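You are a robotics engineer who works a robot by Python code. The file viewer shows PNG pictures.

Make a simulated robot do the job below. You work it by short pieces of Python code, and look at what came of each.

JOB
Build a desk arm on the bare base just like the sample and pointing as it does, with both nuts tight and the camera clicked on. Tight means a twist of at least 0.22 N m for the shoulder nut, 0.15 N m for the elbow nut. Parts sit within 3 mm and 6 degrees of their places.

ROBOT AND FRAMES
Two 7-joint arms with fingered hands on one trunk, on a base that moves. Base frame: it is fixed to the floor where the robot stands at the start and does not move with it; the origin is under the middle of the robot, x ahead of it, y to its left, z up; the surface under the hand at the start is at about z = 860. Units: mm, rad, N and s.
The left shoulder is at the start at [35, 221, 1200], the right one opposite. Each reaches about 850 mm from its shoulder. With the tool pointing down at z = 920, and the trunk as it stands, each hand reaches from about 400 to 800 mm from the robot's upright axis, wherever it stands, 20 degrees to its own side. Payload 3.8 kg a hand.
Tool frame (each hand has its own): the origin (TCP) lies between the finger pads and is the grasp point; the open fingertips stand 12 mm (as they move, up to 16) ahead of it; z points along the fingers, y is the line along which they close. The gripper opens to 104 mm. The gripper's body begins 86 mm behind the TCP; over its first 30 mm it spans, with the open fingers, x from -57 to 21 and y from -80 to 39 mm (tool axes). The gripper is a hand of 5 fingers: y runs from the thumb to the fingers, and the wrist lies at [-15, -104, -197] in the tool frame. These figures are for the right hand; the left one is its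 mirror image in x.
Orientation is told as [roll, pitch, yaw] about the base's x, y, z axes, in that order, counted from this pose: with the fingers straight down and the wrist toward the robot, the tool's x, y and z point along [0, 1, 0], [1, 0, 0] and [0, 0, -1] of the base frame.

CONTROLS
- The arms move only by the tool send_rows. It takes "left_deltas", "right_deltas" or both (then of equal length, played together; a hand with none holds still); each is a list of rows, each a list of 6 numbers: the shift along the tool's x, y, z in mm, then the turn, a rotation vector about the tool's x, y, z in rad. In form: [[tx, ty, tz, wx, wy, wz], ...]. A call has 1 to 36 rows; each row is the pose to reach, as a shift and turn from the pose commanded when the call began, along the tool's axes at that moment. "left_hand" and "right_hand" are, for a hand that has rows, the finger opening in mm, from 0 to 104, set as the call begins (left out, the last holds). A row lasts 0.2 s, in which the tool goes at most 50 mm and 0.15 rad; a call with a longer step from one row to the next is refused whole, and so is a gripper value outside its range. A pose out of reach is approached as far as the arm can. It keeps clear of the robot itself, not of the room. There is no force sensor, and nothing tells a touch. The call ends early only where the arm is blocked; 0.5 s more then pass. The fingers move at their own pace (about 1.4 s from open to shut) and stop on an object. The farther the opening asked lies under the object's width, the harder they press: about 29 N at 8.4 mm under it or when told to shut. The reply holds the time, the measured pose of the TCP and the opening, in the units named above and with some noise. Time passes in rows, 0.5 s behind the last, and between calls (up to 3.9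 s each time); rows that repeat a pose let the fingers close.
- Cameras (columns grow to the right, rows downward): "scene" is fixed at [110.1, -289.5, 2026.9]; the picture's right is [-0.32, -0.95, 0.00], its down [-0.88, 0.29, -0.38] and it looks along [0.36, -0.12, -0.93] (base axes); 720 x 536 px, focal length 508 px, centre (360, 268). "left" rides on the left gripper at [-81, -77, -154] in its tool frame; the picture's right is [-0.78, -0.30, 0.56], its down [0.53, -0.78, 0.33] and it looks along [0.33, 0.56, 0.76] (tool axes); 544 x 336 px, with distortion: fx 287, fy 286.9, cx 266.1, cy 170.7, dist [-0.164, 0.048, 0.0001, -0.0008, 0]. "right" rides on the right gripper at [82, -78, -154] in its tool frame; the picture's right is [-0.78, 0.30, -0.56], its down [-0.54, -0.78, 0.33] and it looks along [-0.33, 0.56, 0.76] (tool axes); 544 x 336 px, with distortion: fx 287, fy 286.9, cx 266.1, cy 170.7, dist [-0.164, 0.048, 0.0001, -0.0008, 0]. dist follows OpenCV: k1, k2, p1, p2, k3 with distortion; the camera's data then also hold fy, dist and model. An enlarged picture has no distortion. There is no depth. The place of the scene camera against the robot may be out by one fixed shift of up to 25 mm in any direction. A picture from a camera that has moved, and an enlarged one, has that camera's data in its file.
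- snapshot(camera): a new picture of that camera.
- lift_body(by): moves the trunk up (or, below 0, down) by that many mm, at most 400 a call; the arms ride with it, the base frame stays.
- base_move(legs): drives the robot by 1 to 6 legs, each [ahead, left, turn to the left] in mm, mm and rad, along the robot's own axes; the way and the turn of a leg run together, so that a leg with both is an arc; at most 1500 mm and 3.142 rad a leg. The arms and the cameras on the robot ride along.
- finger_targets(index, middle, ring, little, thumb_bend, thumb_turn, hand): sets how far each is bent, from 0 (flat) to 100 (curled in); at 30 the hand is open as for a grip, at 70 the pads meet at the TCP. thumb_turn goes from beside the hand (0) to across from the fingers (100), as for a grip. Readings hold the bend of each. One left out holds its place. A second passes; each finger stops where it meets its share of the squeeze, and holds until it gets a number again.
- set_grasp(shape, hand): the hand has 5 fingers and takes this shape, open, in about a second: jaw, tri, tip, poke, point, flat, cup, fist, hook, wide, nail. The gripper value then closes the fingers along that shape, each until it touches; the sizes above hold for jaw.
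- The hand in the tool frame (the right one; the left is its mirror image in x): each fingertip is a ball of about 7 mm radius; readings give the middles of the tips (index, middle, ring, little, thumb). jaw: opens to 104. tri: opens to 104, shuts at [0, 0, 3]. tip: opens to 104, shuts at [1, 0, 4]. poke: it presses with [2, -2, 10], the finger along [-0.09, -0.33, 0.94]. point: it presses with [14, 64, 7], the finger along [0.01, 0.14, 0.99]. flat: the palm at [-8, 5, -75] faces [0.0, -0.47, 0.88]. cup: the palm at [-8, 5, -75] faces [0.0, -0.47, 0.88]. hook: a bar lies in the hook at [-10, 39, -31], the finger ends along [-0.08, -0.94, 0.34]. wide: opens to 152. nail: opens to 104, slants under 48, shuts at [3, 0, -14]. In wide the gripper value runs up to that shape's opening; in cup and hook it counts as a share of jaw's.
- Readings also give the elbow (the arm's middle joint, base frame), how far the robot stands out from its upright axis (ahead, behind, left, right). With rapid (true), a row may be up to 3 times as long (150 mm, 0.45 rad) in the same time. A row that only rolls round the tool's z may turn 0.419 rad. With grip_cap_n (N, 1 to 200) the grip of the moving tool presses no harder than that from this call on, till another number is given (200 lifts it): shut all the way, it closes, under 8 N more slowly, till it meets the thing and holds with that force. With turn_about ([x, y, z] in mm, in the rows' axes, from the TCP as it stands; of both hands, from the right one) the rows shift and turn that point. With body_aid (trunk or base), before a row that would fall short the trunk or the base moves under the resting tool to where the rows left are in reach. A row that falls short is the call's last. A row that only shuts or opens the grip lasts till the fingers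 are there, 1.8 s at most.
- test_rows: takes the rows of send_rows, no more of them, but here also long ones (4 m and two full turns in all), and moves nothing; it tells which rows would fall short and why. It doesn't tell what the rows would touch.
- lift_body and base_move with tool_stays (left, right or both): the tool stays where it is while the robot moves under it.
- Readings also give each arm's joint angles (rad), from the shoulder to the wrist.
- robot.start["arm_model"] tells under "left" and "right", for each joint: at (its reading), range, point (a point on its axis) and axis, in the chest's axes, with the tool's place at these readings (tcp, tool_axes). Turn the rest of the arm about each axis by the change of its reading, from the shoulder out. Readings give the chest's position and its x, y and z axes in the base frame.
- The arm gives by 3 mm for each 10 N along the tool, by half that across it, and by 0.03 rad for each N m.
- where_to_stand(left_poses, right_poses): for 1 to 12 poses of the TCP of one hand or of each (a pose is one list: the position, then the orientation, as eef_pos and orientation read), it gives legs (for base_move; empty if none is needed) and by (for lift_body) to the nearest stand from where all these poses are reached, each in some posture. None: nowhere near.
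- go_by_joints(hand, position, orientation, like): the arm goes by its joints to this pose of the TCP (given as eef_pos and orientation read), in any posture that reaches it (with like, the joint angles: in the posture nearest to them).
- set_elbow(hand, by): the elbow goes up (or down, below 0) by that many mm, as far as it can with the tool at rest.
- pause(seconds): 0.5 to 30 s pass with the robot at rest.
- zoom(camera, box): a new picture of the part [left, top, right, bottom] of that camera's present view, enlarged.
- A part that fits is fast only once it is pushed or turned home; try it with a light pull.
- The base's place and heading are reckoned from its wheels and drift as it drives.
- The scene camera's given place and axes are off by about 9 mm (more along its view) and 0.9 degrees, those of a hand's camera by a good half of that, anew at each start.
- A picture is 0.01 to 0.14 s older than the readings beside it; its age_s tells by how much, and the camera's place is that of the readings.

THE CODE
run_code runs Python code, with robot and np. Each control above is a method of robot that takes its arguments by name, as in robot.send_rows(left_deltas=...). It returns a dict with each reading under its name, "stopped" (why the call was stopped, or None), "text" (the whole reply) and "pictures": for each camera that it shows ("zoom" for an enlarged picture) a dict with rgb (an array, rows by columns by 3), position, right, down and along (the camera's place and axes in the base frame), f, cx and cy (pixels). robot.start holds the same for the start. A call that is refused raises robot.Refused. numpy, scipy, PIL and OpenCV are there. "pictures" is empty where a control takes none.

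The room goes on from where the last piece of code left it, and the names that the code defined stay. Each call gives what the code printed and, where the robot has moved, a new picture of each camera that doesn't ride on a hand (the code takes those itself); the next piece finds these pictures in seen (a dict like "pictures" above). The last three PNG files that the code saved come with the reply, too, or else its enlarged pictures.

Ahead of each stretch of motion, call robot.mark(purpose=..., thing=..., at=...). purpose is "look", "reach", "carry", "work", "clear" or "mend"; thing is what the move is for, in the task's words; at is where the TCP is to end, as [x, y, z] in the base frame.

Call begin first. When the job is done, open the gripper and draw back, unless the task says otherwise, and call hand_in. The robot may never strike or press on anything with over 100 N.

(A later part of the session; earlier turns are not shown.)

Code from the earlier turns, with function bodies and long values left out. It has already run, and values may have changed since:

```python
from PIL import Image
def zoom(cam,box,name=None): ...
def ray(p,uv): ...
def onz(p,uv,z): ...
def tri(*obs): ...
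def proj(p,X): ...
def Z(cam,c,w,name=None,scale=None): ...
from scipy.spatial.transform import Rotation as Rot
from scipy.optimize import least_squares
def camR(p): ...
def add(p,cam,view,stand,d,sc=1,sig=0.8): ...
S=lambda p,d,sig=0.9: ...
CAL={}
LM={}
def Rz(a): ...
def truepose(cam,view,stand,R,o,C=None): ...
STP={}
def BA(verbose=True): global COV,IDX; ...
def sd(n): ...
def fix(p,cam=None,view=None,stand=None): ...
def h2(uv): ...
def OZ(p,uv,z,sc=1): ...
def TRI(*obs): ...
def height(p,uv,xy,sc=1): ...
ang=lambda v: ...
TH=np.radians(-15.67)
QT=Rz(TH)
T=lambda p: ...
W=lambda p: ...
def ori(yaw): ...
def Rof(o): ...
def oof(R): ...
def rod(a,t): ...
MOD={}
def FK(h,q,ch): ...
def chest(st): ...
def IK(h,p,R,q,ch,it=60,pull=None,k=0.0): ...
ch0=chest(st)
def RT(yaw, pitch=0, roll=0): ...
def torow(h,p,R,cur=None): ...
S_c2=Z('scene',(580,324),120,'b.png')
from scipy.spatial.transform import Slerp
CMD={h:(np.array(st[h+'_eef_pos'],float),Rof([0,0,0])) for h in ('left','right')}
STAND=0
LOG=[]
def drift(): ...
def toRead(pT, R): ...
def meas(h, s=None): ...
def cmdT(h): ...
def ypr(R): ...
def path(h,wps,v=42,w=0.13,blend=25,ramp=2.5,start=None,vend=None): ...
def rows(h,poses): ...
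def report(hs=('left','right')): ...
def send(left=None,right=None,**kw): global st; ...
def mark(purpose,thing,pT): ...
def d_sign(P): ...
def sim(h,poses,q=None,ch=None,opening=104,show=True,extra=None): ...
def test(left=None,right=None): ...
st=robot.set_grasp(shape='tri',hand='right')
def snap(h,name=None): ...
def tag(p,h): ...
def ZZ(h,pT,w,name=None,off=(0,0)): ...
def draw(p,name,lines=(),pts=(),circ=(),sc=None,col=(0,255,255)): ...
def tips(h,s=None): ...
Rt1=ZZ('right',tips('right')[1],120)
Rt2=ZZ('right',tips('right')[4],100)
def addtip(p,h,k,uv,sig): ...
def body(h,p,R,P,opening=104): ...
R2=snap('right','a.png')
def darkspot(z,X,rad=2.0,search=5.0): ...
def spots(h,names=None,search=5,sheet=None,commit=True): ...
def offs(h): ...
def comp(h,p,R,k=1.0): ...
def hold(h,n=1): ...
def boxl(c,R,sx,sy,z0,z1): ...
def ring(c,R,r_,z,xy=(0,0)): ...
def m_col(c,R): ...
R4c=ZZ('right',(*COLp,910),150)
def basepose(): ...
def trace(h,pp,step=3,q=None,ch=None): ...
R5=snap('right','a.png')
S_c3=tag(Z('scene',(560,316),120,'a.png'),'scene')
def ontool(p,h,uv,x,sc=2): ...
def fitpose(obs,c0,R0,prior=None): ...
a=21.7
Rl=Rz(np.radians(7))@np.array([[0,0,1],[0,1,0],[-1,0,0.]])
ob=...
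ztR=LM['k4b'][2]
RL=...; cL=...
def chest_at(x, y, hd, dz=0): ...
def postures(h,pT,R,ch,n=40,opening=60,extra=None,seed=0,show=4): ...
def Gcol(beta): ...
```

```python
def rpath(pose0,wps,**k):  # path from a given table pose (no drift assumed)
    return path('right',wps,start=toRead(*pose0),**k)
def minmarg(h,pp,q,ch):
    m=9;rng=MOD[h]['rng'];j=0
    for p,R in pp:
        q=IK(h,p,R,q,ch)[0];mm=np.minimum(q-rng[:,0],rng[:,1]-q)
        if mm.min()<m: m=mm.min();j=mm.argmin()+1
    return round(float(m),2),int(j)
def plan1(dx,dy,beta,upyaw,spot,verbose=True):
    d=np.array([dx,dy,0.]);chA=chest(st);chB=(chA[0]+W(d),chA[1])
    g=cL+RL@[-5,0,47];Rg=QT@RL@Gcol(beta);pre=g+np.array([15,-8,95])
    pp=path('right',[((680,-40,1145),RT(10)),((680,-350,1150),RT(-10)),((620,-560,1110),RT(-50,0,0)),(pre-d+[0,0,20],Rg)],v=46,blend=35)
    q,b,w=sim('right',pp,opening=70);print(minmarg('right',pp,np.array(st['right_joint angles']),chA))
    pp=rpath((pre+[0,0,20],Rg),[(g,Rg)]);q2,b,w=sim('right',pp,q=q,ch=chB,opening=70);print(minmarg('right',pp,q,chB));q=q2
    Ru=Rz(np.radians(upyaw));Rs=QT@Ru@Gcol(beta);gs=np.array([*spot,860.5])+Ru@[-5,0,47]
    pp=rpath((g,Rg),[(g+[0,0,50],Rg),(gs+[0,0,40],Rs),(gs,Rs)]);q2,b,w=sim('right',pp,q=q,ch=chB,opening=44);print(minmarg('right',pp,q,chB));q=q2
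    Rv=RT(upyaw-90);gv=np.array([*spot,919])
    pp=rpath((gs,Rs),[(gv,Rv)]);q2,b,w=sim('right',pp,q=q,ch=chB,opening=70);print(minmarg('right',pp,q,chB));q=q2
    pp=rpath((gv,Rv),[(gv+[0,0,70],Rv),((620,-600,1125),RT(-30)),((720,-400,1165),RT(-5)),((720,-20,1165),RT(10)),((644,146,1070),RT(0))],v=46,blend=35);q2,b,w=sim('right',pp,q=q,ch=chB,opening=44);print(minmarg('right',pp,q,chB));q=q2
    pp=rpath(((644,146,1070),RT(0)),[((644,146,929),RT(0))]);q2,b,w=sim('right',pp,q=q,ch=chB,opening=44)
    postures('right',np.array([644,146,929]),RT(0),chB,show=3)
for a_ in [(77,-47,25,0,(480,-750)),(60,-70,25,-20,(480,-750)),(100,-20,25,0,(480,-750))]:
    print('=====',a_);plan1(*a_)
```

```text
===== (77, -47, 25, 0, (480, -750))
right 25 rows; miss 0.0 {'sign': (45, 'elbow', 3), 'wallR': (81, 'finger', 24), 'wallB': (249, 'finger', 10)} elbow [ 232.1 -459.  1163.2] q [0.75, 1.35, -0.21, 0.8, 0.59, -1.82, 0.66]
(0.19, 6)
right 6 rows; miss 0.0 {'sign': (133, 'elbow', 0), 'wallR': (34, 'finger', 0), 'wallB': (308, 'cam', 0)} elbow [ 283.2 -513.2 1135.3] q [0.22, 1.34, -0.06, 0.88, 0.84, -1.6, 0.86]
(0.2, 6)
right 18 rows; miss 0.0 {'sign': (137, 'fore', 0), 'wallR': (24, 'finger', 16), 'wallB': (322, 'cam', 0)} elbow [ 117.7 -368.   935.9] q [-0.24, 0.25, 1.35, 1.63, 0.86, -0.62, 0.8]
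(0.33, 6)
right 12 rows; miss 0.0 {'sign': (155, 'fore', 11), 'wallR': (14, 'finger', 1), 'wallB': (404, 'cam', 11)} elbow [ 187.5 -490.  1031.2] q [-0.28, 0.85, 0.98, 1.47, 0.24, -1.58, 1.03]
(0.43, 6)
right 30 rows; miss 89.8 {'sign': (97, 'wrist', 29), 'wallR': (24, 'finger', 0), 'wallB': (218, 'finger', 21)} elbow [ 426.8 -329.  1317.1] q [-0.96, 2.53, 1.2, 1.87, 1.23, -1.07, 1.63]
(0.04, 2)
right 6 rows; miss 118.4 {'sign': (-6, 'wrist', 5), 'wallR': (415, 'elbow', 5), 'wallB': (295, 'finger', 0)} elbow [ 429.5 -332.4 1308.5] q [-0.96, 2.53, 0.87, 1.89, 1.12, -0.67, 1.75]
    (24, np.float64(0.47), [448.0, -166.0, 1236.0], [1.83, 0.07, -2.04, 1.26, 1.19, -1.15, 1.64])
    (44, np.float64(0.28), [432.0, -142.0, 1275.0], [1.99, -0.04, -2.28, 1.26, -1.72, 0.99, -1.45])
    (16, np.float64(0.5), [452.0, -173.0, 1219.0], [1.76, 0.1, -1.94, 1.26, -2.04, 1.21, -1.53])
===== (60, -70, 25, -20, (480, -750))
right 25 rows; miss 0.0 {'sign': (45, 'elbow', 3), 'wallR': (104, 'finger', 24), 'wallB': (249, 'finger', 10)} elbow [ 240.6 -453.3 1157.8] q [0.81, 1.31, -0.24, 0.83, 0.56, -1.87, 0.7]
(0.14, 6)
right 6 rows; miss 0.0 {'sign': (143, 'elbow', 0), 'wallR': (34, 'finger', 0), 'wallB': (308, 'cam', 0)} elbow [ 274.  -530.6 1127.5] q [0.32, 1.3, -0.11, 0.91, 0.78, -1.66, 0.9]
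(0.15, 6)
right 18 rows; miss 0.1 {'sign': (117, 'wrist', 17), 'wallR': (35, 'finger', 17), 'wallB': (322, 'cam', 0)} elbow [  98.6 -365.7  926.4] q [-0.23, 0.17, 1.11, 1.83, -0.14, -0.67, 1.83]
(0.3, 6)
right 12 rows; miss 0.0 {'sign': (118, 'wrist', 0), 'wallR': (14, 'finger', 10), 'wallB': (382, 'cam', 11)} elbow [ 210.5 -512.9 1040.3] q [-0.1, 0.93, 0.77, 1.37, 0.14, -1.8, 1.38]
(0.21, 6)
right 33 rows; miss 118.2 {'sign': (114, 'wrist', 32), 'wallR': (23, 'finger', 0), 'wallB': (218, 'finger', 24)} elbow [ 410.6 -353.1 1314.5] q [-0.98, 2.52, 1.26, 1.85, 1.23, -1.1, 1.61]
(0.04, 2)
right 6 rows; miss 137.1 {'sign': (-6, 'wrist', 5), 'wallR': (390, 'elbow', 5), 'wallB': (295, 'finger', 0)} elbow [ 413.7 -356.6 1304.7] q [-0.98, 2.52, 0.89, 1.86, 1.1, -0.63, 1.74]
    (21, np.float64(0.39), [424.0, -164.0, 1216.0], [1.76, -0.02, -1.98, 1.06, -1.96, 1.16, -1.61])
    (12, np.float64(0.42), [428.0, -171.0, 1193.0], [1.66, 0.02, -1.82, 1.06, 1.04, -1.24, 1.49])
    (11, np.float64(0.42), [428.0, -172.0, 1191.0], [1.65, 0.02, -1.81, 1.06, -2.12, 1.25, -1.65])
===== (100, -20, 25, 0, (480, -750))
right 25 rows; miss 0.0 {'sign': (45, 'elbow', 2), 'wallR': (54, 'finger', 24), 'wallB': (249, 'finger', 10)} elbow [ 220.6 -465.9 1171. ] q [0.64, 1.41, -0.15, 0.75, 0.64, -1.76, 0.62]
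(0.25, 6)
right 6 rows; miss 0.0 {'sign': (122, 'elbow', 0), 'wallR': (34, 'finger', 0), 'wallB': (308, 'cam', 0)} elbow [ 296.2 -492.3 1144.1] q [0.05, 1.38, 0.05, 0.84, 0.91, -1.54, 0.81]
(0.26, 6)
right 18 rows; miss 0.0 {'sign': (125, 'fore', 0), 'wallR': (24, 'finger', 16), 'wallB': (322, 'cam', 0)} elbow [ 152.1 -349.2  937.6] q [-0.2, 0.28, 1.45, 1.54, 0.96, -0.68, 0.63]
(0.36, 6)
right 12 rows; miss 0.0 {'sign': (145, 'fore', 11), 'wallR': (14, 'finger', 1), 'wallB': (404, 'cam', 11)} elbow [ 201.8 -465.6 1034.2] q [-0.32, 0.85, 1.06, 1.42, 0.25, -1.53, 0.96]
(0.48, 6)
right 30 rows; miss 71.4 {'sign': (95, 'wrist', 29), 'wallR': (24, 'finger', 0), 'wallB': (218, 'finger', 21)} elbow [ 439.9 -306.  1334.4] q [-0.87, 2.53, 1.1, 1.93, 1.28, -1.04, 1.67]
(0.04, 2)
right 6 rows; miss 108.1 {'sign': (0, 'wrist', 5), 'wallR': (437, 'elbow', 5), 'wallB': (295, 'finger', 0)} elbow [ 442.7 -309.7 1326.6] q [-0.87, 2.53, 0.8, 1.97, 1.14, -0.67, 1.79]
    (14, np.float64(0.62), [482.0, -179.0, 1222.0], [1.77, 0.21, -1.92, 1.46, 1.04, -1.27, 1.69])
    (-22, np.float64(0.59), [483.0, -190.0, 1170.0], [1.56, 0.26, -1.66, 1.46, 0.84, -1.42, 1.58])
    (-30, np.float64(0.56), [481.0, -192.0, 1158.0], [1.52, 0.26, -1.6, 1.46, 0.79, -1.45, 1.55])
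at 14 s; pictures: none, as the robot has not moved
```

```python
def plan2(dx,dy,beta,upyaw,spot,bx,by):
    d=np.array([dx,dy,0.]);chA=chest(st);chB=(chA[0]+W(d),chA[1]);dB=np.array([bx,by,0.]);chC=(chA[0]+W(dB),chA[1])
    g=cL+RL@[-5,0,50];Rg=QT@RL@Gcol(beta);pre=g+np.array([10,-8,90])
    pp=path('right',[((680,-40,1145),RT(10)),((680,-330,1150),RT(-10)),((620,-540,1110),RT(-50,0,0)),(pre-d,Rg)],v=46,blend=35)
    q,b,w=sim('right',pp,opening=70);print(minmarg('right',pp,np.array(st['right_joint angles']),chA));test(right=pp)
    pp=rpath((pre,Rg),[(g,Rg)]);q2,b,w=sim('right',pp,q=q,ch=chB,opening=70);print(minmarg('right',pp,q,chB));q=q2
    Ru=Rz(np.radians(upyaw));Rs=QT@Ru@Gcol(beta);gs=np.array([*spot,860.5])+Ru@[-5,0,50]
    pp=rpath((g,Rg),[(g+[0,0,40],Rg),(gs+[0,0,25],Rs),(gs,Rs)]);q2,b,w=sim('right',pp,q=q,ch=chB,opening=44);print(minmarg('right',pp,q,chB));q=q2
    Rv=RT(upyaw-90);gv=np.array([*spot,919])
    pp=rpath((gs,Rs),[(gv,Rv)]);q2,b,w=sim('right',pp,q=q,ch=chB,opening=70);print(minmarg('right',pp,q,chB));q=q2
    up=np.array([690,-640,1110])
    pp=rpath((gv,Rv),[(gv+[0,0,70],Rv),(up,RT(-25))],v=46,blend=35);q2,b,w=sim('right',pp,q=q,ch=chB,opening=44);print(minmarg('right',pp,q,chB));q=q2
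    print('after base move');sim('right',[toRead(up-d+dB,RT(-25))],q=q,ch=chC)
    pp=rpath((up-d+dB,RT(-25)),[((690,-300,1145),RT(-5)),((690,-20,1145),RT(10)),((644,146,1040),RT(0))],v=46,blend=35);q2,b,w=sim('right',pp,q=q,ch=chC,opening=44);print(minmarg('right',pp,q,chC));q=q2
    pp=rpath(((644,146,1040),RT(0)),[((644,146,929),RT(0))]);q2,b,w=sim('right',pp,q=q,ch=chC,opening=44)
for a_ in [(70,-90,28,7,(490,-745),-10,60),(70,-90,28,7,(490,-745),-20,120)]:
    print('=====',a_);plan2(*a_)
```

```text
===== (70, -90, 28, 7, (490, -745), -10, 60)
right 25 rows; miss 0.0 {'sign': (45, 'elbow', 3), 'wallR': (124, 'finger', 24), 'wallB': (249, 'finger', 10)} elbow [ 219.6 -463.8 1153.1] q [0.49, 1.36, -0.13, 0.99, 0.72, -1.88, 0.82]
(0.13, 6)
every row is in reach
right 5 rows; miss 0.0 {'sign': (150, 'fore', 4), 'wallR': (35, 'finger', 0), 'wallB': (305, 'cam', 0)} elbow [ 276.5 -553.9 1127. ] q [0.22, 1.31, -0.06, 1.02, 0.8, -1.72, 0.95]
(0.14, 6)
right 17 rows; miss 0.0 {'sign': (152, 'fore', 0), 'wallR': (26, 'finger', 16), 'wallB': (315, 'cam', 0)} elbow [  91.7 -408.1  939. ] q [-0.31, 0.22, 1.28, 1.74, 0.88, -0.68, 0.82]
(0.27, 6)
right 11 rows; miss 0.0 {'sign': (157, 'wrist', 10), 'wallR': (16, 'finger', 0), 'wallB': (404, 'cam', 10)} elbow [ 165.  -532.1 1028.9] q [-0.36, 0.82, 0.94, 1.63, 0.31, -1.6, 1.06]
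(0.41, 6)
right 12 rows; miss 0.0 {'sign': (158, 'wrist', 0), 'wallR': (28, 'finger', 0), 'wallB': (249, 'finger', 11)} elbow [ 273.1 -564.  1226.4] q [-0.16, 1.64, 0.49, 1.22, 1.31, -1.22, 0.4]
(0.29, 6)
after base move
right 1 rows; miss 0.0 {'sign': (34, 'finger', 0), 'wallR': (272, 'palm', 0), 'wallB': (308, 'finger', 0)} elbow [ 193.1 -414.  1226.4] q [-0.16, 1.64, 0.49, 1.22, 1.31, -1.22, 0.4]
right 18 rows; miss 43.3 {'sign': (61, 'palm', 0), 'wallR': (281, 'palm', 0), 'wallB': (249, 'finger', 10)} elbow [ 345.1 -221.  1305.4] q [-1.0, 2.54, 1.02, 1.62, 1.26, -0.92, 1.42]
(0.03, 2)
right 6 rows; miss 74.7 {'sign': (-1, 'wrist', 5), 'wallR': (523, 'elbow', 5), 'wallB': (295, 'finger', 0)} elbow [ 346.5 -224.4 1299.1] q [-1.0, 2.54, 0.78, 1.71, 1.08, -0.68, 1.67]
===== (70, -90, 28, 7, (490, -745), -20, 120)
right 25 rows; miss 0.0 {'sign': (45, 'elbow', 3), 'wallR': (124, 'finger', 24), 'wallB': (249, 'finger', 10)} elbow [ 219.6 -463.8 1153.1] q [0.49, 1.36, -0.13, 0.99, 0.72, -1.88, 0.82]
(0.13, 6)
every row is in reach
right 5 rows; miss 0.0 {'sign': (150, 'fore', 4), 'wallR': (35, 'finger', 0), 'wallB': (305, 'cam', 0)} elbow [ 276.5 -553.9 1127. ] q [0.22, 1.31, -0.06, 1.02, 0.8, -1.72, 0.95]
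(0.14, 6)
right 17 rows; miss 0.0 {'sign': (152, 'fore', 0), 'wallR': (26, 'finger', 16), 'wallB': (315, 'cam', 0)} elbow [  91.7 -408.1  939. ] q [-0.31, 0.22, 1.28, 1.74, 0.88, -0.68, 0.82]
(0.27, 6)
right 11 rows; miss 0.0 {'sign': (157, 'wrist', 10), 'wallR': (16, 'finger', 0), 'wallB': (404, 'cam', 10)} elbow [ 165.  -532.1 1028.9] q [-0.36, 0.82, 0.94, 1.63, 0.31, -1.6, 1.06]
(0.41, 6)
right 12 rows; miss 0.0 {'sign': (158, 'wrist', 0), 'wallR': (28, 'finger', 0), 'wallB': (249, 'finger', 11)} elbow [ 273.1 -564.  1226.4] q [-0.16, 1.64, 0.49, 1.22, 1.31, -1.22, 0.4]
(0.29, 6)
after base move
right 1 rows; miss 0.0 {'sign': (16, 'finger', 0), 'wallR': (332, 'palm', 0), 'wallB': (318, 'finger', 0)} elbow [ 183.1 -354.  1226.4] q [-0.16, 1.64, 0.49, 1.22, 1.31, -1.22, 0.4]
right 17 rows; miss 11.3 {'sign': (47, 'finger', 0), 'wallR': (340, 'palm', 0), 'wallB': (249, 'finger', 9)} elbow [ 344.7 -158.5 1279.7] q [-1.12, 2.53, 1.16, 1.49, 1.26, -1.08, 1.26]
(0.03, 1)
right 6 rows; miss 31.9 {'sign': (40, 'fore', 5), 'wallR': (585, 'elbow', 5), 'wallB': (295, 'finger', 0)} elbow [ 345.9 -162.  1272.1] q [-1.12, 2.53, 0.87, 1.58, 1.12, -0.78, 1.52]
at 14 s; pictures: scene
```

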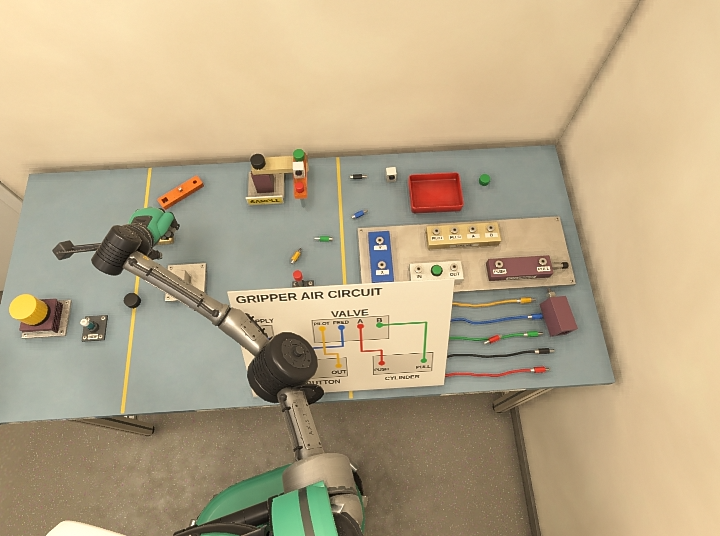

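```python
R5y=ZZ('right',(768,255,878),130,'a.png')
R5o=ZZ('right',(893,176,875),92,'b.png')
R5n=ZZ('right',(612,270,875),92)
S_bn=ZZ('scene',(612,270,875),120)
im=Image.new('RGB',(1088+720,672));im.paste(Image.fromarray(R5n['rgb']).resize((1088,666),Image.BICUBIC),(0,0));im.paste(Image.fromarray(S_bn['rgb']),(1088,0));im.save('c.png')
spots('left',['newNR','bFL','bFR','bNL','bNR'])
```

```text
left [('newNR', np.float64(10.9), np.float64(2.9)), ('bFL', np.float64(10.8), np.float64(0.8)), ('bNL', np.float64(11.9), np.float64(0.8))]
at 14 s; pictures: a.png, b.png, c.png
```

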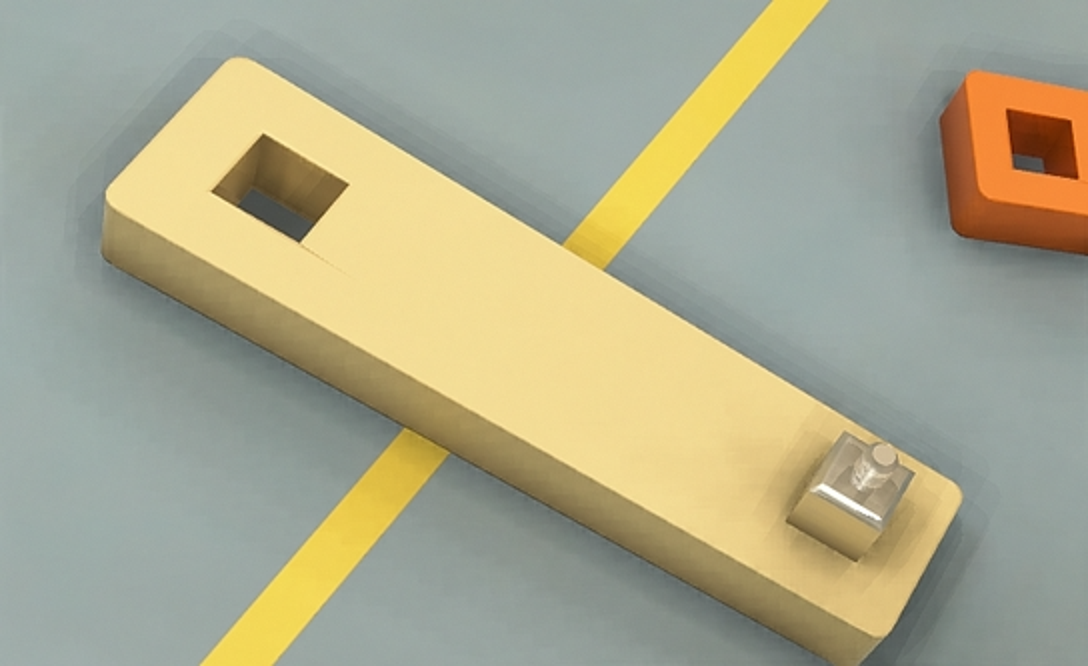

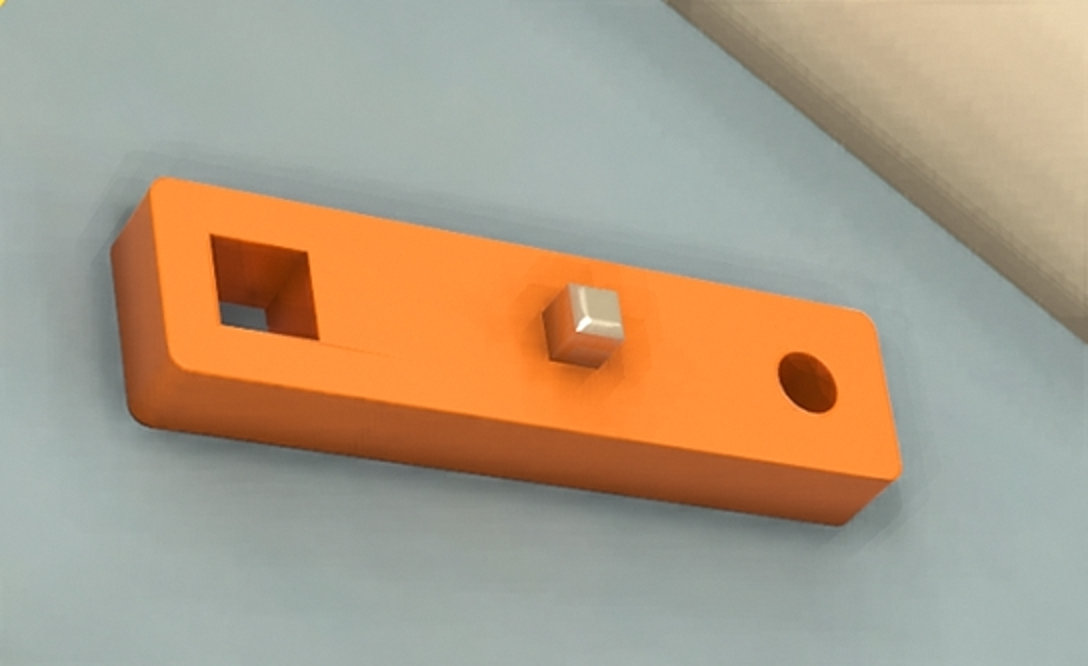

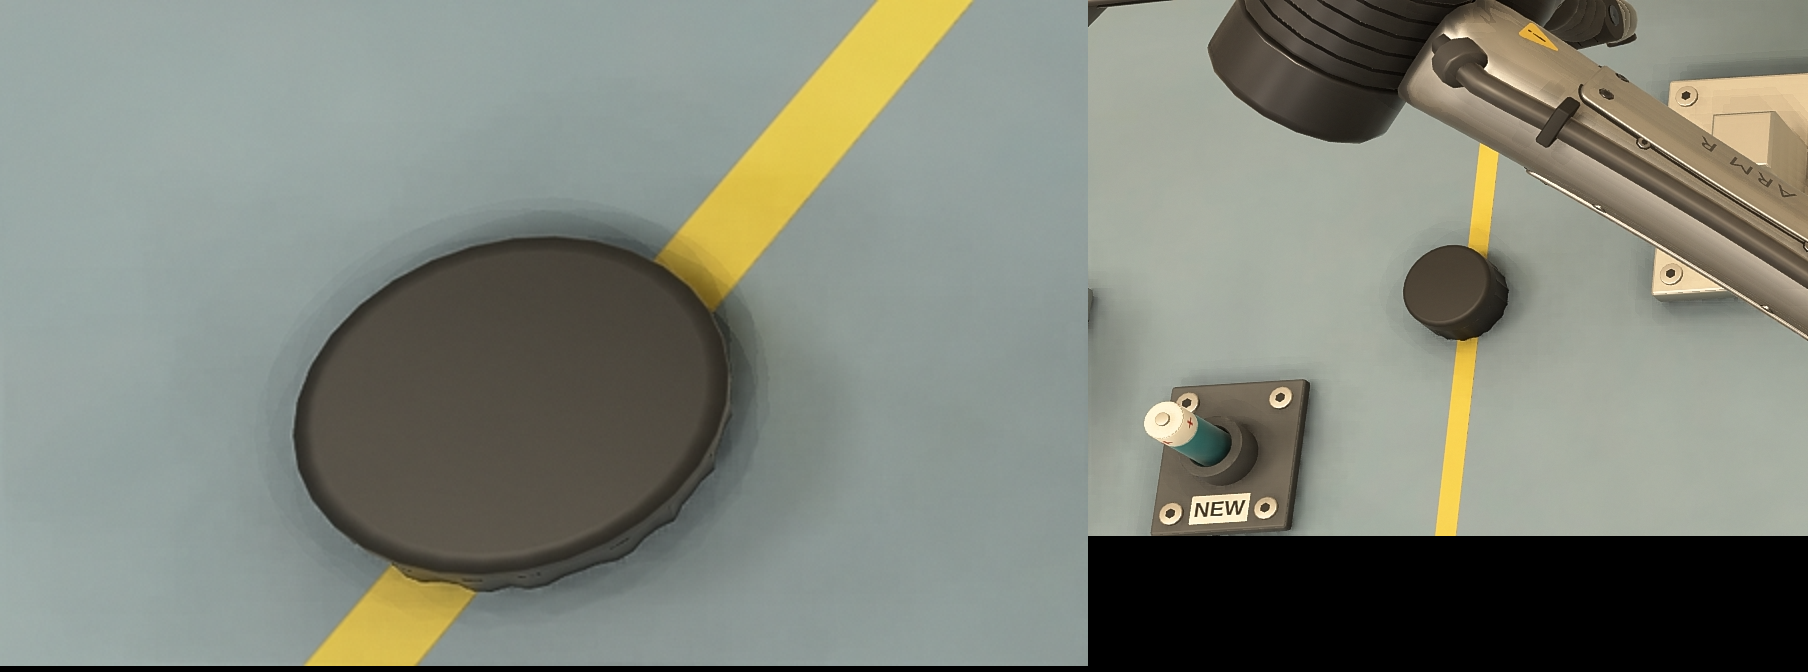

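```python
add(R5y,'right',R5y['view'],0,dict(yFL=(262,133),yFR=(350,184),yNR=(300,243),yNL=(211,191),yscrew=(884,455)),2)
add(R5o,'right',R5o['view'],0,dict(o1=(210,234),o2=(308,251),o3=(319,340),o4=(220,324),oh=(807,382)),2)
add(R5n,'right',R5n['view'],0,dict(bn=(511,404)),2,2.0);S(S_bn,dict(bn=(360,285.5)),1.0)
np.set_printoptions(precision=4);BA();np.set_printoptions(precision=1);print(basepose(),[(n,T(LM[n])) for n in ('bn','yscrew','oh','yFL','lineL','k4b','mNR','sNL')])
ztR=LM['k4b'][2]
cL,RL=fitpose([(S_c3,uv,1,X) for uv,X in ob],(466,-728,886),Rl,lambda c,R:[((c+R@[a,-a,0])[2]-ztR)/.2,((c+R@[a,-a,78])[2]-ztR)/.2])
beta=28;d=np.array([70,-90,0.]);g=cL+RL@[-5,0,50];Rg=QT@RL@Gcol(beta);pre=g+np.array([10,-4,90])
pp=path('right',[((680,-40,1145),RT(10)),((680,-330,1150),RT(-10)),((620,-540,1110),RT(-50,0,0)),(pre-d,Rg)],v=46,blend=35)
q,b,w=sim('right',pp,opening=70);assert b['sign'][0]>35 and w<2
mark('mend','column',g)
send(right=pp,right_hand=72)
```

```text
rms 0.47 bad []
('c', 'scene') [ 0.0754  7.895  22.0813  0.0071 -0.0001  0.0064] +- [1.7946 2.5221 0.8139 0.0023 0.0014 0.0007]
('c', 'left') [ 0.8851 -1.4425 -6.8842  0.0032  0.0097 -0.0079] +- [0.6357 0.6502 0.9029 0.0023 0.0022 0.0015]
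('c', 'right') [ 7.3952 -2.7832 -3.555   0.0156 -0.0016 -0.0085] +- [0.5637 0.5243 0.8026 0.0018 0.002  0.0014]
(array([644. , 145.9, 872.4]), np.float64(0.4795332587494272)) [('bn', array([602.9, 267.6, 878.5])), ('yscrew', array([769.1, 205.2, 903.4])), ('oh', array([918.2, 141.1, 876.2])), ('yFL', array([768.9, 312.4, 878.9])), ('lineL', array([979.8, 268.4, 860. ])), ('k4b', array([ 471.7, -724.1,  860.2])), ('mNR', array([ 593.6, -776.8,  869.9])), ('sNL', array([631.9, 157.5, 871.6]))]
fit rms mm 0.53 sd [0.11, 0.14, 0.2, 0.26, 0.16, 0.15]
right 25 rows; miss 0.0 {'sign': (45, 'elbow', 3), 'wallR': (128, 'finger', 24), 'wallB': (249, 'finger', 10)} elbow [ 217.7 -464.8 1153.5] q [0.47, 1.37, -0.11, 1.01, 0.73, -1.89, 0.83]
right at [ 455.3 -630.8  981.1] ypr [-82.3  17.  -27.9] off [ 0.6  1.  -1. ] [1. 2. 1.] open 71.6 elbow [ 212.1 -469.1 1160.4] q [0.449, 1.419, -0.176, 1.03, 0.827, -1.859, 0.873]
at 20 s; pictures: scene
```

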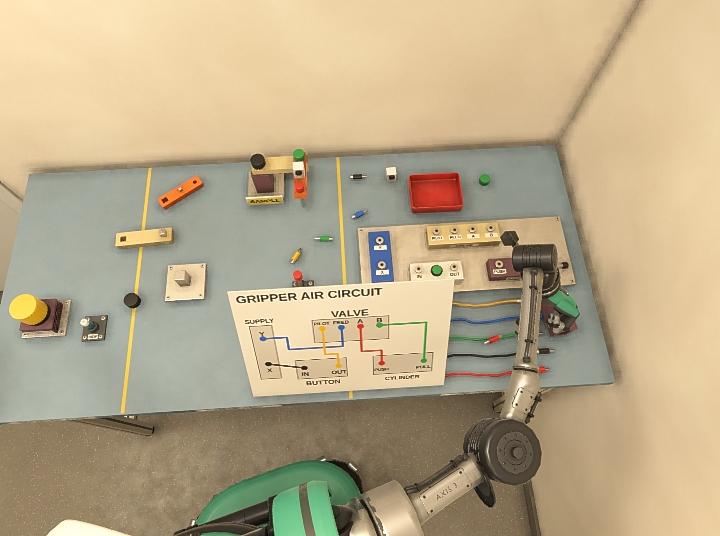

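```python
spots('right',['mNR','mFR','PULL','PUSH'])
def basemove(xT,yT,hd=None,**kw):
    global st,STAND
    x,y,th=st['robot x, y, heading'];tgt=toRead((xT,yT,0),np.eye(3))[0];Q,_=drift()
    dl=Rz(th).T@(tgt-[x,y,0]);turn=0 if hd is None else (TH+np.radians(hd)-np.arctan2(Q[1,0],Q[0,0])-th)
    if abs(turn)>1e-3:   # an arc: the way is told along the robot's own axes
        dl=Rz(-turn/2)@dl*(turn/2)/np.sin(turn/2) if kw.pop('arc',True) else dl
    old={h:(np.array(st[h+'_eef_pos']),Rof(st[h+'_orientation'])) for h in CMD}
    print('leg',dl[:2],turn)
    st=robot.base_move(legs=[[float(dl[0]),float(dl[1]),float(turn)]],**kw);LOG.append(st)
    if st['stopped']: print('STOPPED',st['stopped'])
    resync(old)
    x,y,th=st['robot x, y, heading'];Q,t=drift();n=STAND+1;STP[n]=(x,y);s=Q@np.array([x,y,0])+t-[x,y,0];CAL[('s',n)]=np.array([s[0],s[1],np.arctan2(Q[1,0],Q[0,0])]);STAND=n
    print('now at',T(Q@[x,y,0]+t),np.degrees(th-TH));report()
def resync(old,hs=('left','right')):
    for h in hs:
        p0,R0=old[h];p1,R1=np.array(st[h+'_eef_pos']),Rof(st[h+'_orientation']);D=R1@R0.T
        CMD[h]=(p1+D@(CMD[h][0]-p0),D@CMD[h][1])
x,y,_=st['robot x, y, heading'];c=T((x,y,0))
basemove(c[0]+70,c[1]-90)
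R7=snap('right','a.png')
spots('right',['mNR','mFR','PULL','PUSH'],search=12,sheet='b.png')
spots('left',['newNR','bFL','bFR','bNL','bNR'],search=12,sheet='c.png')
```

```text
right []
leg [  43.5 -105.4] 0
now at [ 66.7 -85.6   0. ] 15.899183118052331
left at [ 466.1  395.2 1130.4] ypr [15.3 -0.1 -0.1] off [-1.1  0.8  0.1] [-3. -1.  5.] open 103.6 elbow [  73.1  423.9 1175.4] q [1.243, 1.257, -0.705, 1.843, 1.265, -1.48, 0.459]
right at [ 525.1 -716.7  982. ] ypr [-82.1  16.8 -27.7] off [ 0.6  1.  -1. ] [1. 2. 1.] open 71.6 elbow [ 285.6 -554.9 1164.2] q [0.449, 1.419, -0.176, 1.03, 0.826, -1.859, 0.873]
right [('mNR', np.float64(9.5), np.float64(5.6)), ('PULL', np.float64(43.2), np.float64(5.7))]
left [('newNR', np.float64(10.9), np.float64(0.6)), ('bFL', np.float64(10.7), np.float64(0.9)), ('bFR', np.float64(11.6), np.float64(1.3)), ('bNL', np.float64(11.5), np.float64(0.9))]
at 21 s; pictures: scene, a.png, b.png, c.png
```

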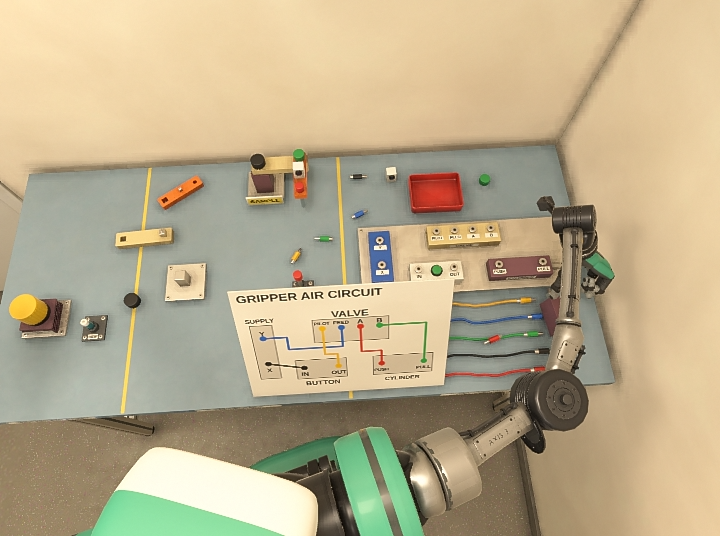

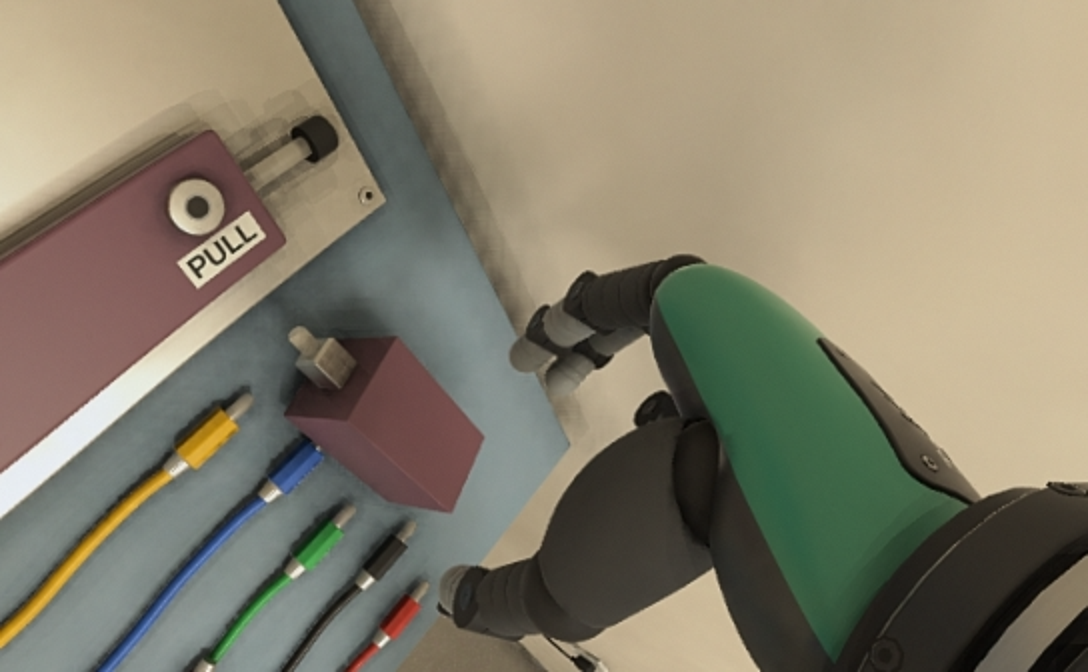

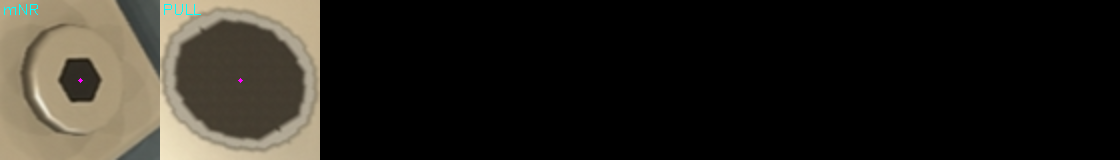

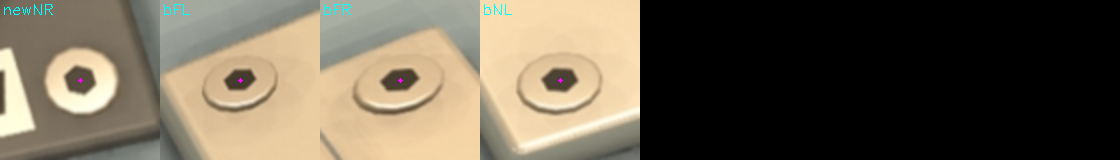

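```python
np.set_printoptions(precision=4);BA();np.set_printoptions(precision=1)
R7c=ZZ('right',cL+RL@[0,0,45],150)
draw(R7c,'a.png',m_col(cL,RL))
Image.fromarray(R7c['rgb']).resize((1088,666),Image.BICUBIC).save('b.png')
report()
```

```text
rms 0.46 bad []
('c', 'scene') [ 0.4406  7.9898 21.9344  0.0071 -0.0005  0.0063] +- [1.7763 2.4701 0.7587 0.0023 0.0014 0.0006]
('c', 'left') [ 0.9889 -1.5072 -7.2411  0.0029  0.0094 -0.0074] +- [0.5893 0.6345 0.8623 0.0023 0.002  0.0013]
('c', 'right') [ 7.4183 -2.8175 -3.9231  0.0157 -0.0017 -0.0088] +- [0.5605 0.4824 0.7547 0.0017 0.002  0.0013]
('s', 1) [ 1.8016 -1.8215  0.0033] +- [0.6294 0.7963 0.001 ]
left at [ 466.7  395.2 1130.4] ypr [15.5 -0.1 -0.1] off [-1.1  0.8  0.1] [-3. -1.  5.] open 103.6 elbow [  73.1  423.9 1175.4] q [1.243, 1.257, -0.705, 1.843, 1.265, -1.48, 0.459]
right at [ 529.4 -716.4  982. ] ypr [-81.9  16.8 -27.7] off [ 0.6  1.  -1. ] [1. 2. 1.] open 71.6 elbow [ 285.6 -554.9 1164.2] q [0.449, 1.419, -0.176, 1.03, 0.826, -1.859, 0.873]
at 21 s; pictures: a.png, b.png
```

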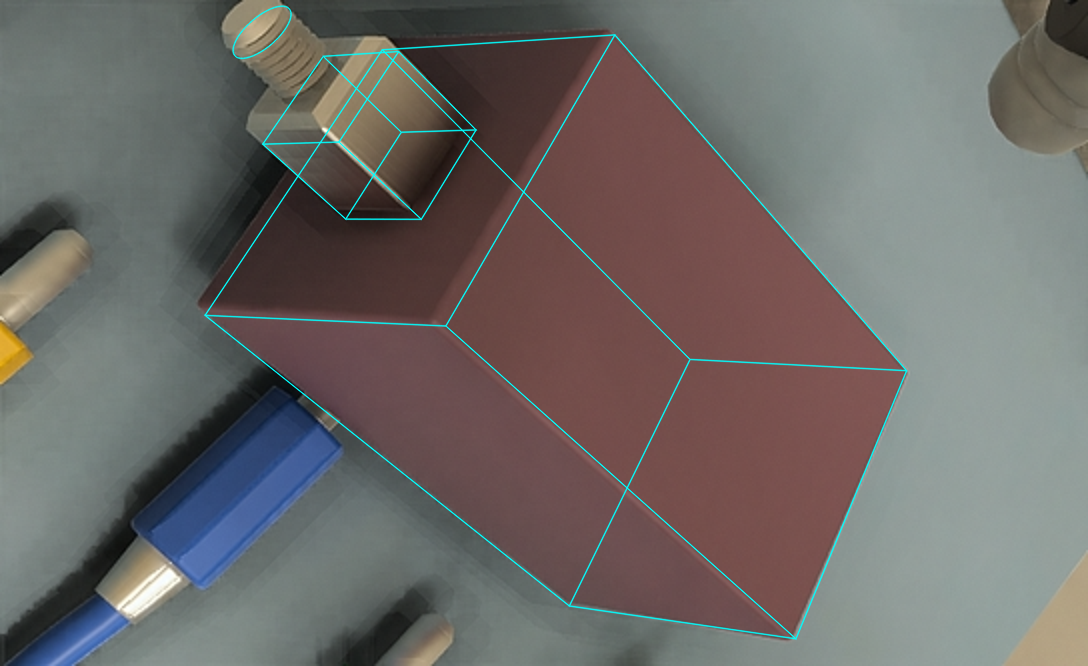

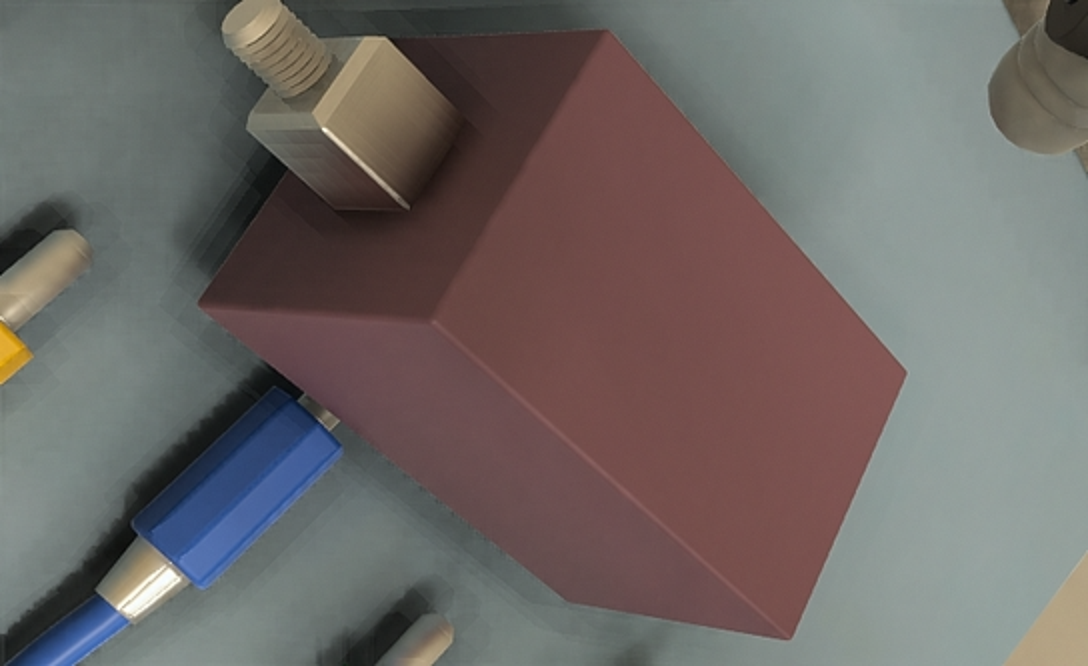

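```python
HC=79.5;a=21.8
def m_col(c,R): return boxl(c,R,(-22,22),(-22,22),0,HC)+boxl(c,R,(-6.9,6.9),(-6.9,6.9),HC,HC+15.2)+[ring(c,R,4,HC+27.3)]
ob=[(S_c3,uv,1,X) for uv,X in [((303,159),(-a,a,HC)),((396,150),(-a,-a,HC)),((467,349),(-a,-a,0)),((373,360),(-a,a,0)),((237,202),(a,a,HC)),((304,394),(a,a,0)),((392,383),(a,-a,0))]]
ob+=[(R7c,uv,2,X) for uv,X in [((434,322),(-a,a,HC)),((608,29),(-a,-a,HC)),((907,373),(-a,-a,0)),((792,641),(-a,a,0)),((198,304),(a,a,HC)),((567,602),(a,a,0))]]
cL,RL=fitpose(ob,cL,RL);print(cL,RL[:,2]*100,np.degrees(np.arcsin(RL[2,1])),'low edge z',(cL+RL@[22,-22,40])[2])
GC=np.array([-8,0,50.]);g=cL+RL@GC;Rg=QT@RL@Gcol(beta)
pp=path('right',[comp('right',g+RL@[-45,0,5],Rg),comp('right',g,Rg)],v=28,blend=10)
sim('right',pp,opening=66,extra={'cyl':(np.array([640,-690]),35,905)})
send(right=pp,right_hand=66)
print([t.round(1) for t in tips('right')])
R8=snap('right','a.png')
```

```text
fit rms mm 0.4 sd [0.08, 0.1, 0.17, 0.16, 0.14, 0.09]
[ 464.5 -723.1  886.5] [99.1 13.1  0.4] 16.19038225989936 low edge z 859.3942758652174
right 6 rows; miss 0.0 {'sign': (154, 'fore', 5), 'wallR': (32, 'finger', 2), 'wallB': (302, 'cam', 0), 'cyl': (65, 'palm', 5)} elbow [ 275.6 -558.5 1148.2] q [0.16, 1.4, -0.14, 1.04, 0.94, -1.66, 1.0]
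right at [ 515.1 -717.3  892. ] ypr [-82.4  16.4 -27.9] off [ 1.4  2.5 -3.4] [4. 4. 2.] open 66.0 elbow [ 273.7 -556.1 1146.5] q [0.166, 1.389, -0.133, 1.037, 0.932, -1.669, 0.997]
[array([ 524.9, -752.4,  873.9]), array([ 510.8, -756.4,  881.1]), array([ 520.6, -727.7,  952.3]), array([ 513.3, -729.7,  963. ]), array([ 508.4, -677.2,  900.7])]
at 23 s; pictures: scene, a.png
```

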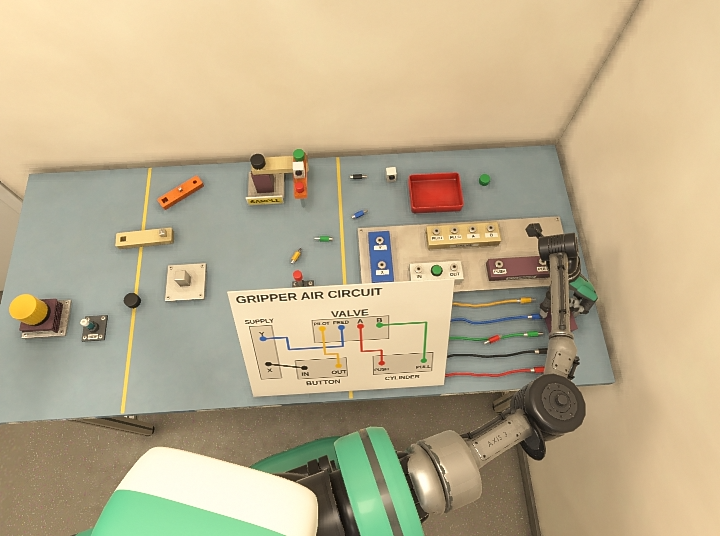

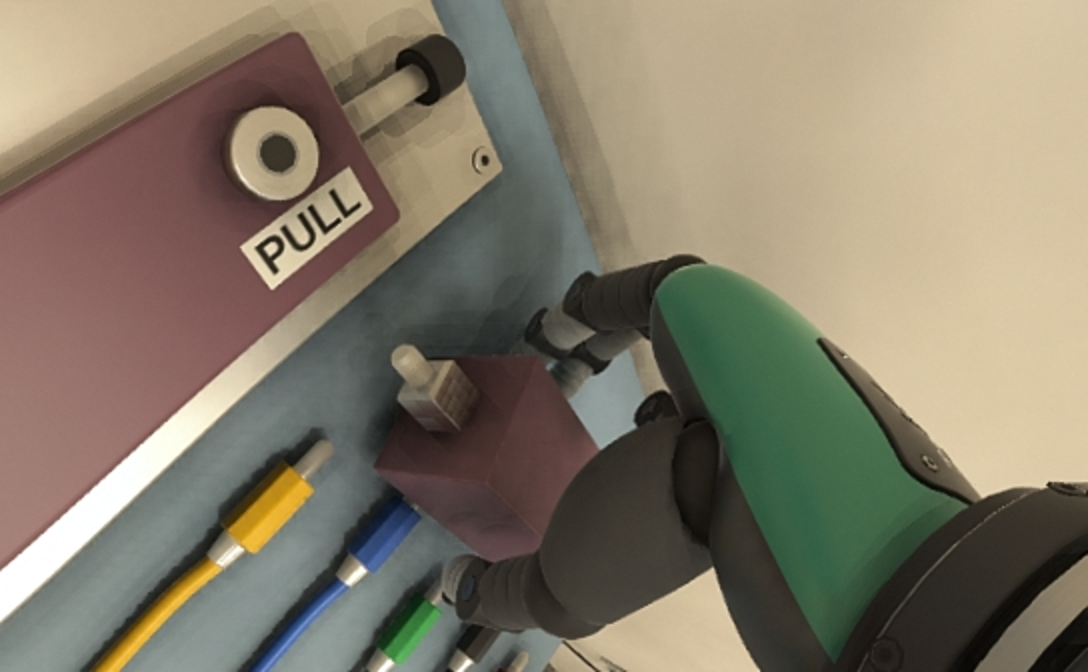

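```python
spots('right',['mNR','PULL'])
send(right=hold('right'),right_hand=0)
print(st['right_fingertips'],st['right_bend'],st['time_s'])
R9c=ZZ('right',cL+RL@[0,0,45],190);draw(R9c,'a.png',m_col(cL,RL))
pg,Rgm=meas('right');HELD=(Rgm.T@W(cL-pg),Rgm.T@QT@RL)
def held(h,H,s=None):
    p,R=meas(h,s);return p+T(R@H[0]),QT.T@R@H[1]
p0,R0_=cmdT('right')
send(right=path('right',[(p0+[0,0,27],R0_)],v=9,ramp=1.5))
print(st['right_fingertips'],st['right_bend'],st['time_s'])
c_,R_=held('right',HELD);R10c=ZZ('right',c_+R_@[0,0,45],190);draw(R10c,'b.png',m_col(c_,R_))
```

```text
right [('mNR', np.float64(8.2), np.float64(0.9)), ('PULL', np.float64(41.8), np.float64(0.7))]
right at [ 515.2 -717.5  892. ] ypr [-82.4  16.4 -27.9] off [ 1.4  2.3 -3.4] [4. 4. 2.] open 38.5 elbow [ 273.7 -556.1 1146.5] q [0.164, 1.389, -0.133, 1.037, 0.934, -1.669, 0.997]
[[9.1, 24.5, 3.5], [-9.3, 25.0, 3.0], [-24.6, -5.9, -57.9], [-36.1, -8.7, -64.4], [-0.1, -27.6, 2.9]] [56.0, 56.0, 97.0, 98.0, 55.0, 100.0] 24.5
right at [ 514.4 -718.3  918. ] ypr [-82.4  16.4 -27.9] off [ 0.6  1.5 -4.4] [4. 4. 2.] open 33.7 elbow [ 267.8 -564.7 1164. ] q [0.077, 1.463, -0.072, 1.072, 1.009, -1.686, 1.004]
[[9.1, 24.5, 3.5], [-9.0, 24.6, 3.6], [-25.7, -5.4, -65.0], [-36.9, -4.1, -69.8], [-0.1, -27.6, 2.9]] [56.0, 56.0, 100.0, 100.0, 55.0, 100.0] 26.1
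at 26 s; pictures: scene, a.png, b.png
```

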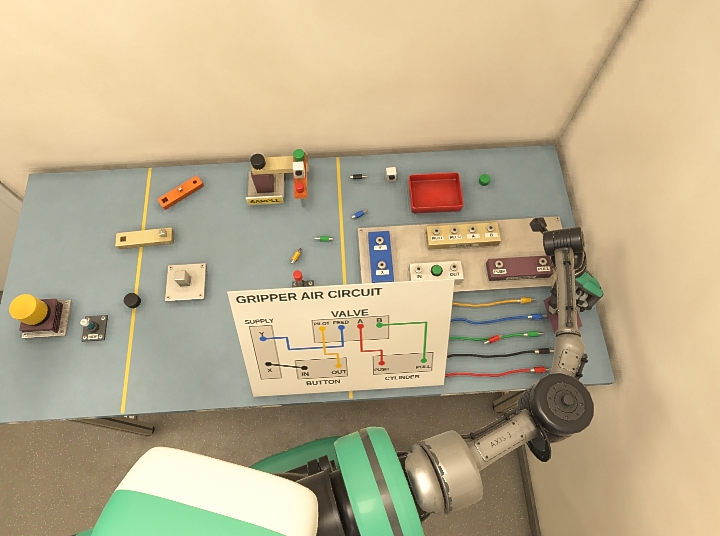

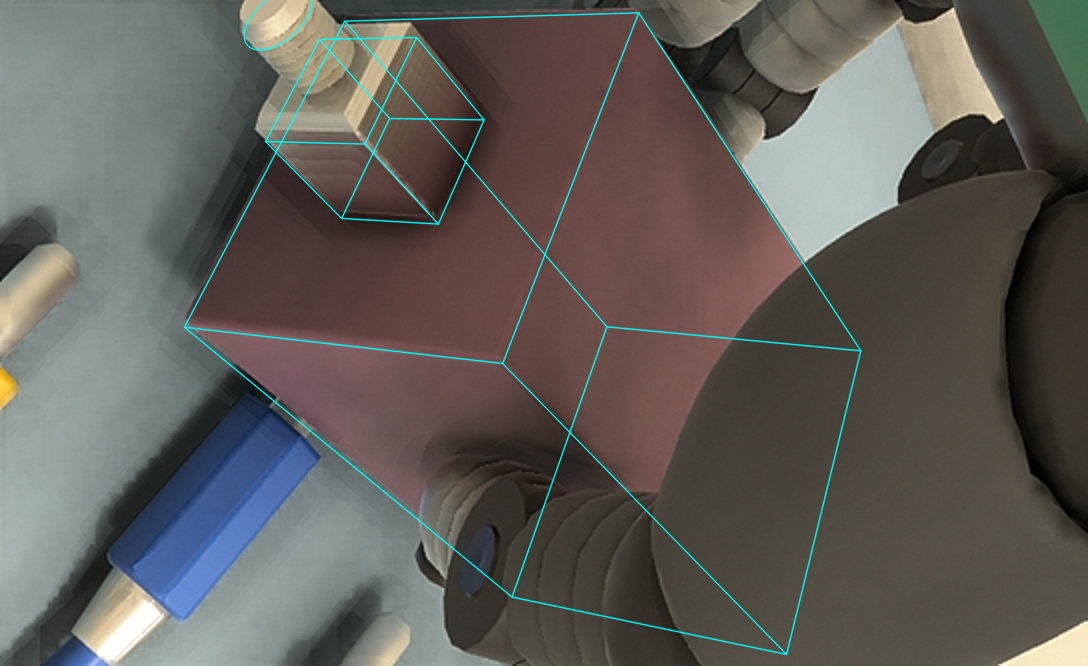

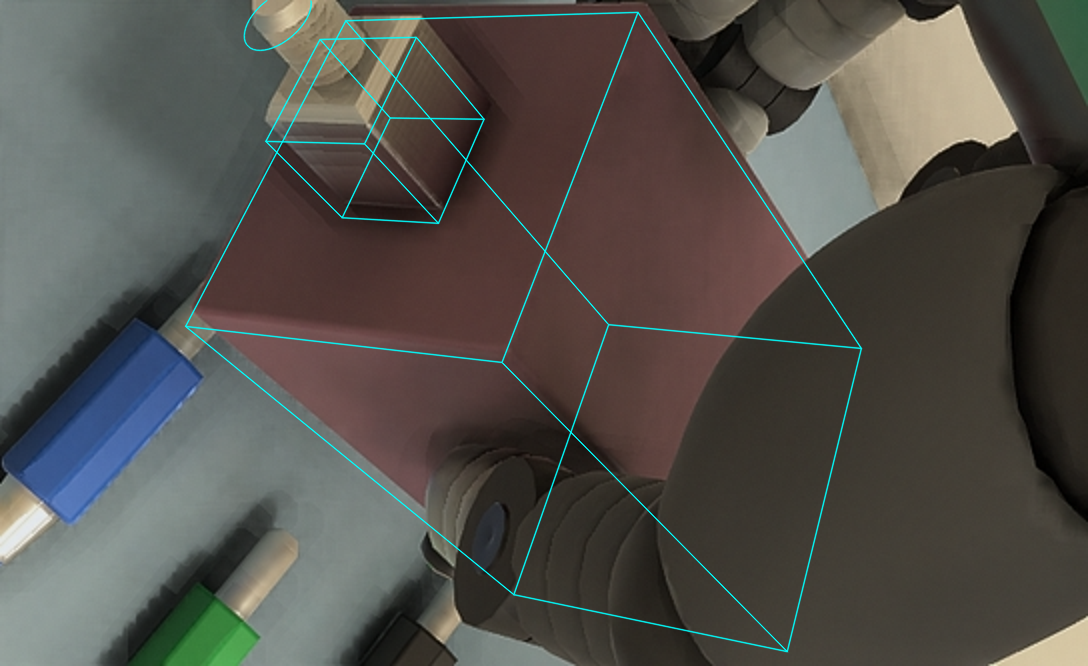

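```python
def toolfor(H,c,R):
    Rt=QT@R@H[1].T;return np.array(c,float)-T(Rt@H[0]),Rt
spot=np.array([492,-746,860.]);Ru=Rz(np.radians(7.5))
ps,Rs=toolfor(HELD,spot+[0,0,14],Ru);print(ps,ypr(Rs))
p0,R0_=cmdT('right')
Rm=Slerp([0,1],Rot.from_matrix([R0_,Rs]))(0.5).as_matrix()
pp=path('right',[((p0+ps)/2+[0,0,14],Rm),(ps,Rs)],w=0.12)
q,b,w=sim('right',pp,opening=44);test(right=pp)
low=[]
for p,R in pp:
    Q,t=drift();c_=T(Q@(p+R@HELD[0])+t);R_=QT.T@Q@R@HELD[1];low.append(min(x[2] for l in m_col(c_,R_) for x in l))
print(np.array(low))
assert min(low)>868 and w<2
mark('mend','column',ps-[0,0,14])
send(right=pp)
c_,R_=held('right',HELD);R11c=ZZ('right',c_+R_@[0,0,50],210);draw(R11c,'b.png',m_col(c_,R_))
S11=ZZ('scene',c_+R_@[0,0,40],120);draw(S11,'a.png',m_col(c_,R_));print(c_,R_[:,2]*100)
```

```text
[ 486.6 -746.2  925. ] [-82.3  -0.   61.9]
right 16 rows; miss 0.0 {'sign': (163, 'fore', 0), 'wallR': (25, 'finger', 15), 'wallB': (319, 'cam', 0)} elbow [  92.4 -413.6  942.4] q [-0.32, 0.24, 1.3, 1.76, 0.89, -0.71, 0.83]
every row is in reach
[888.8 886.9 884.3 882.1 880.4 879.4 879.1 878.5 876.4 874.2 872.8 872.1 872.2 872.9 873.7 874. ]
right at [ 487.5 -747.   922.8] ypr [-82.3  -0.   61.8] off [ 0.9 -0.8 -2.2] [ 0.  1. -1.] open 33.4 elbow [  92.6 -409.9  941.9] q [-0.307, 0.234, 1.304, 1.756, 0.885, -0.721, 0.817]
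[ 492.8 -746.8  871.8] [  0.1  -0.  100. ]
at 30 s; pictures: scene, b.png, a.png
```

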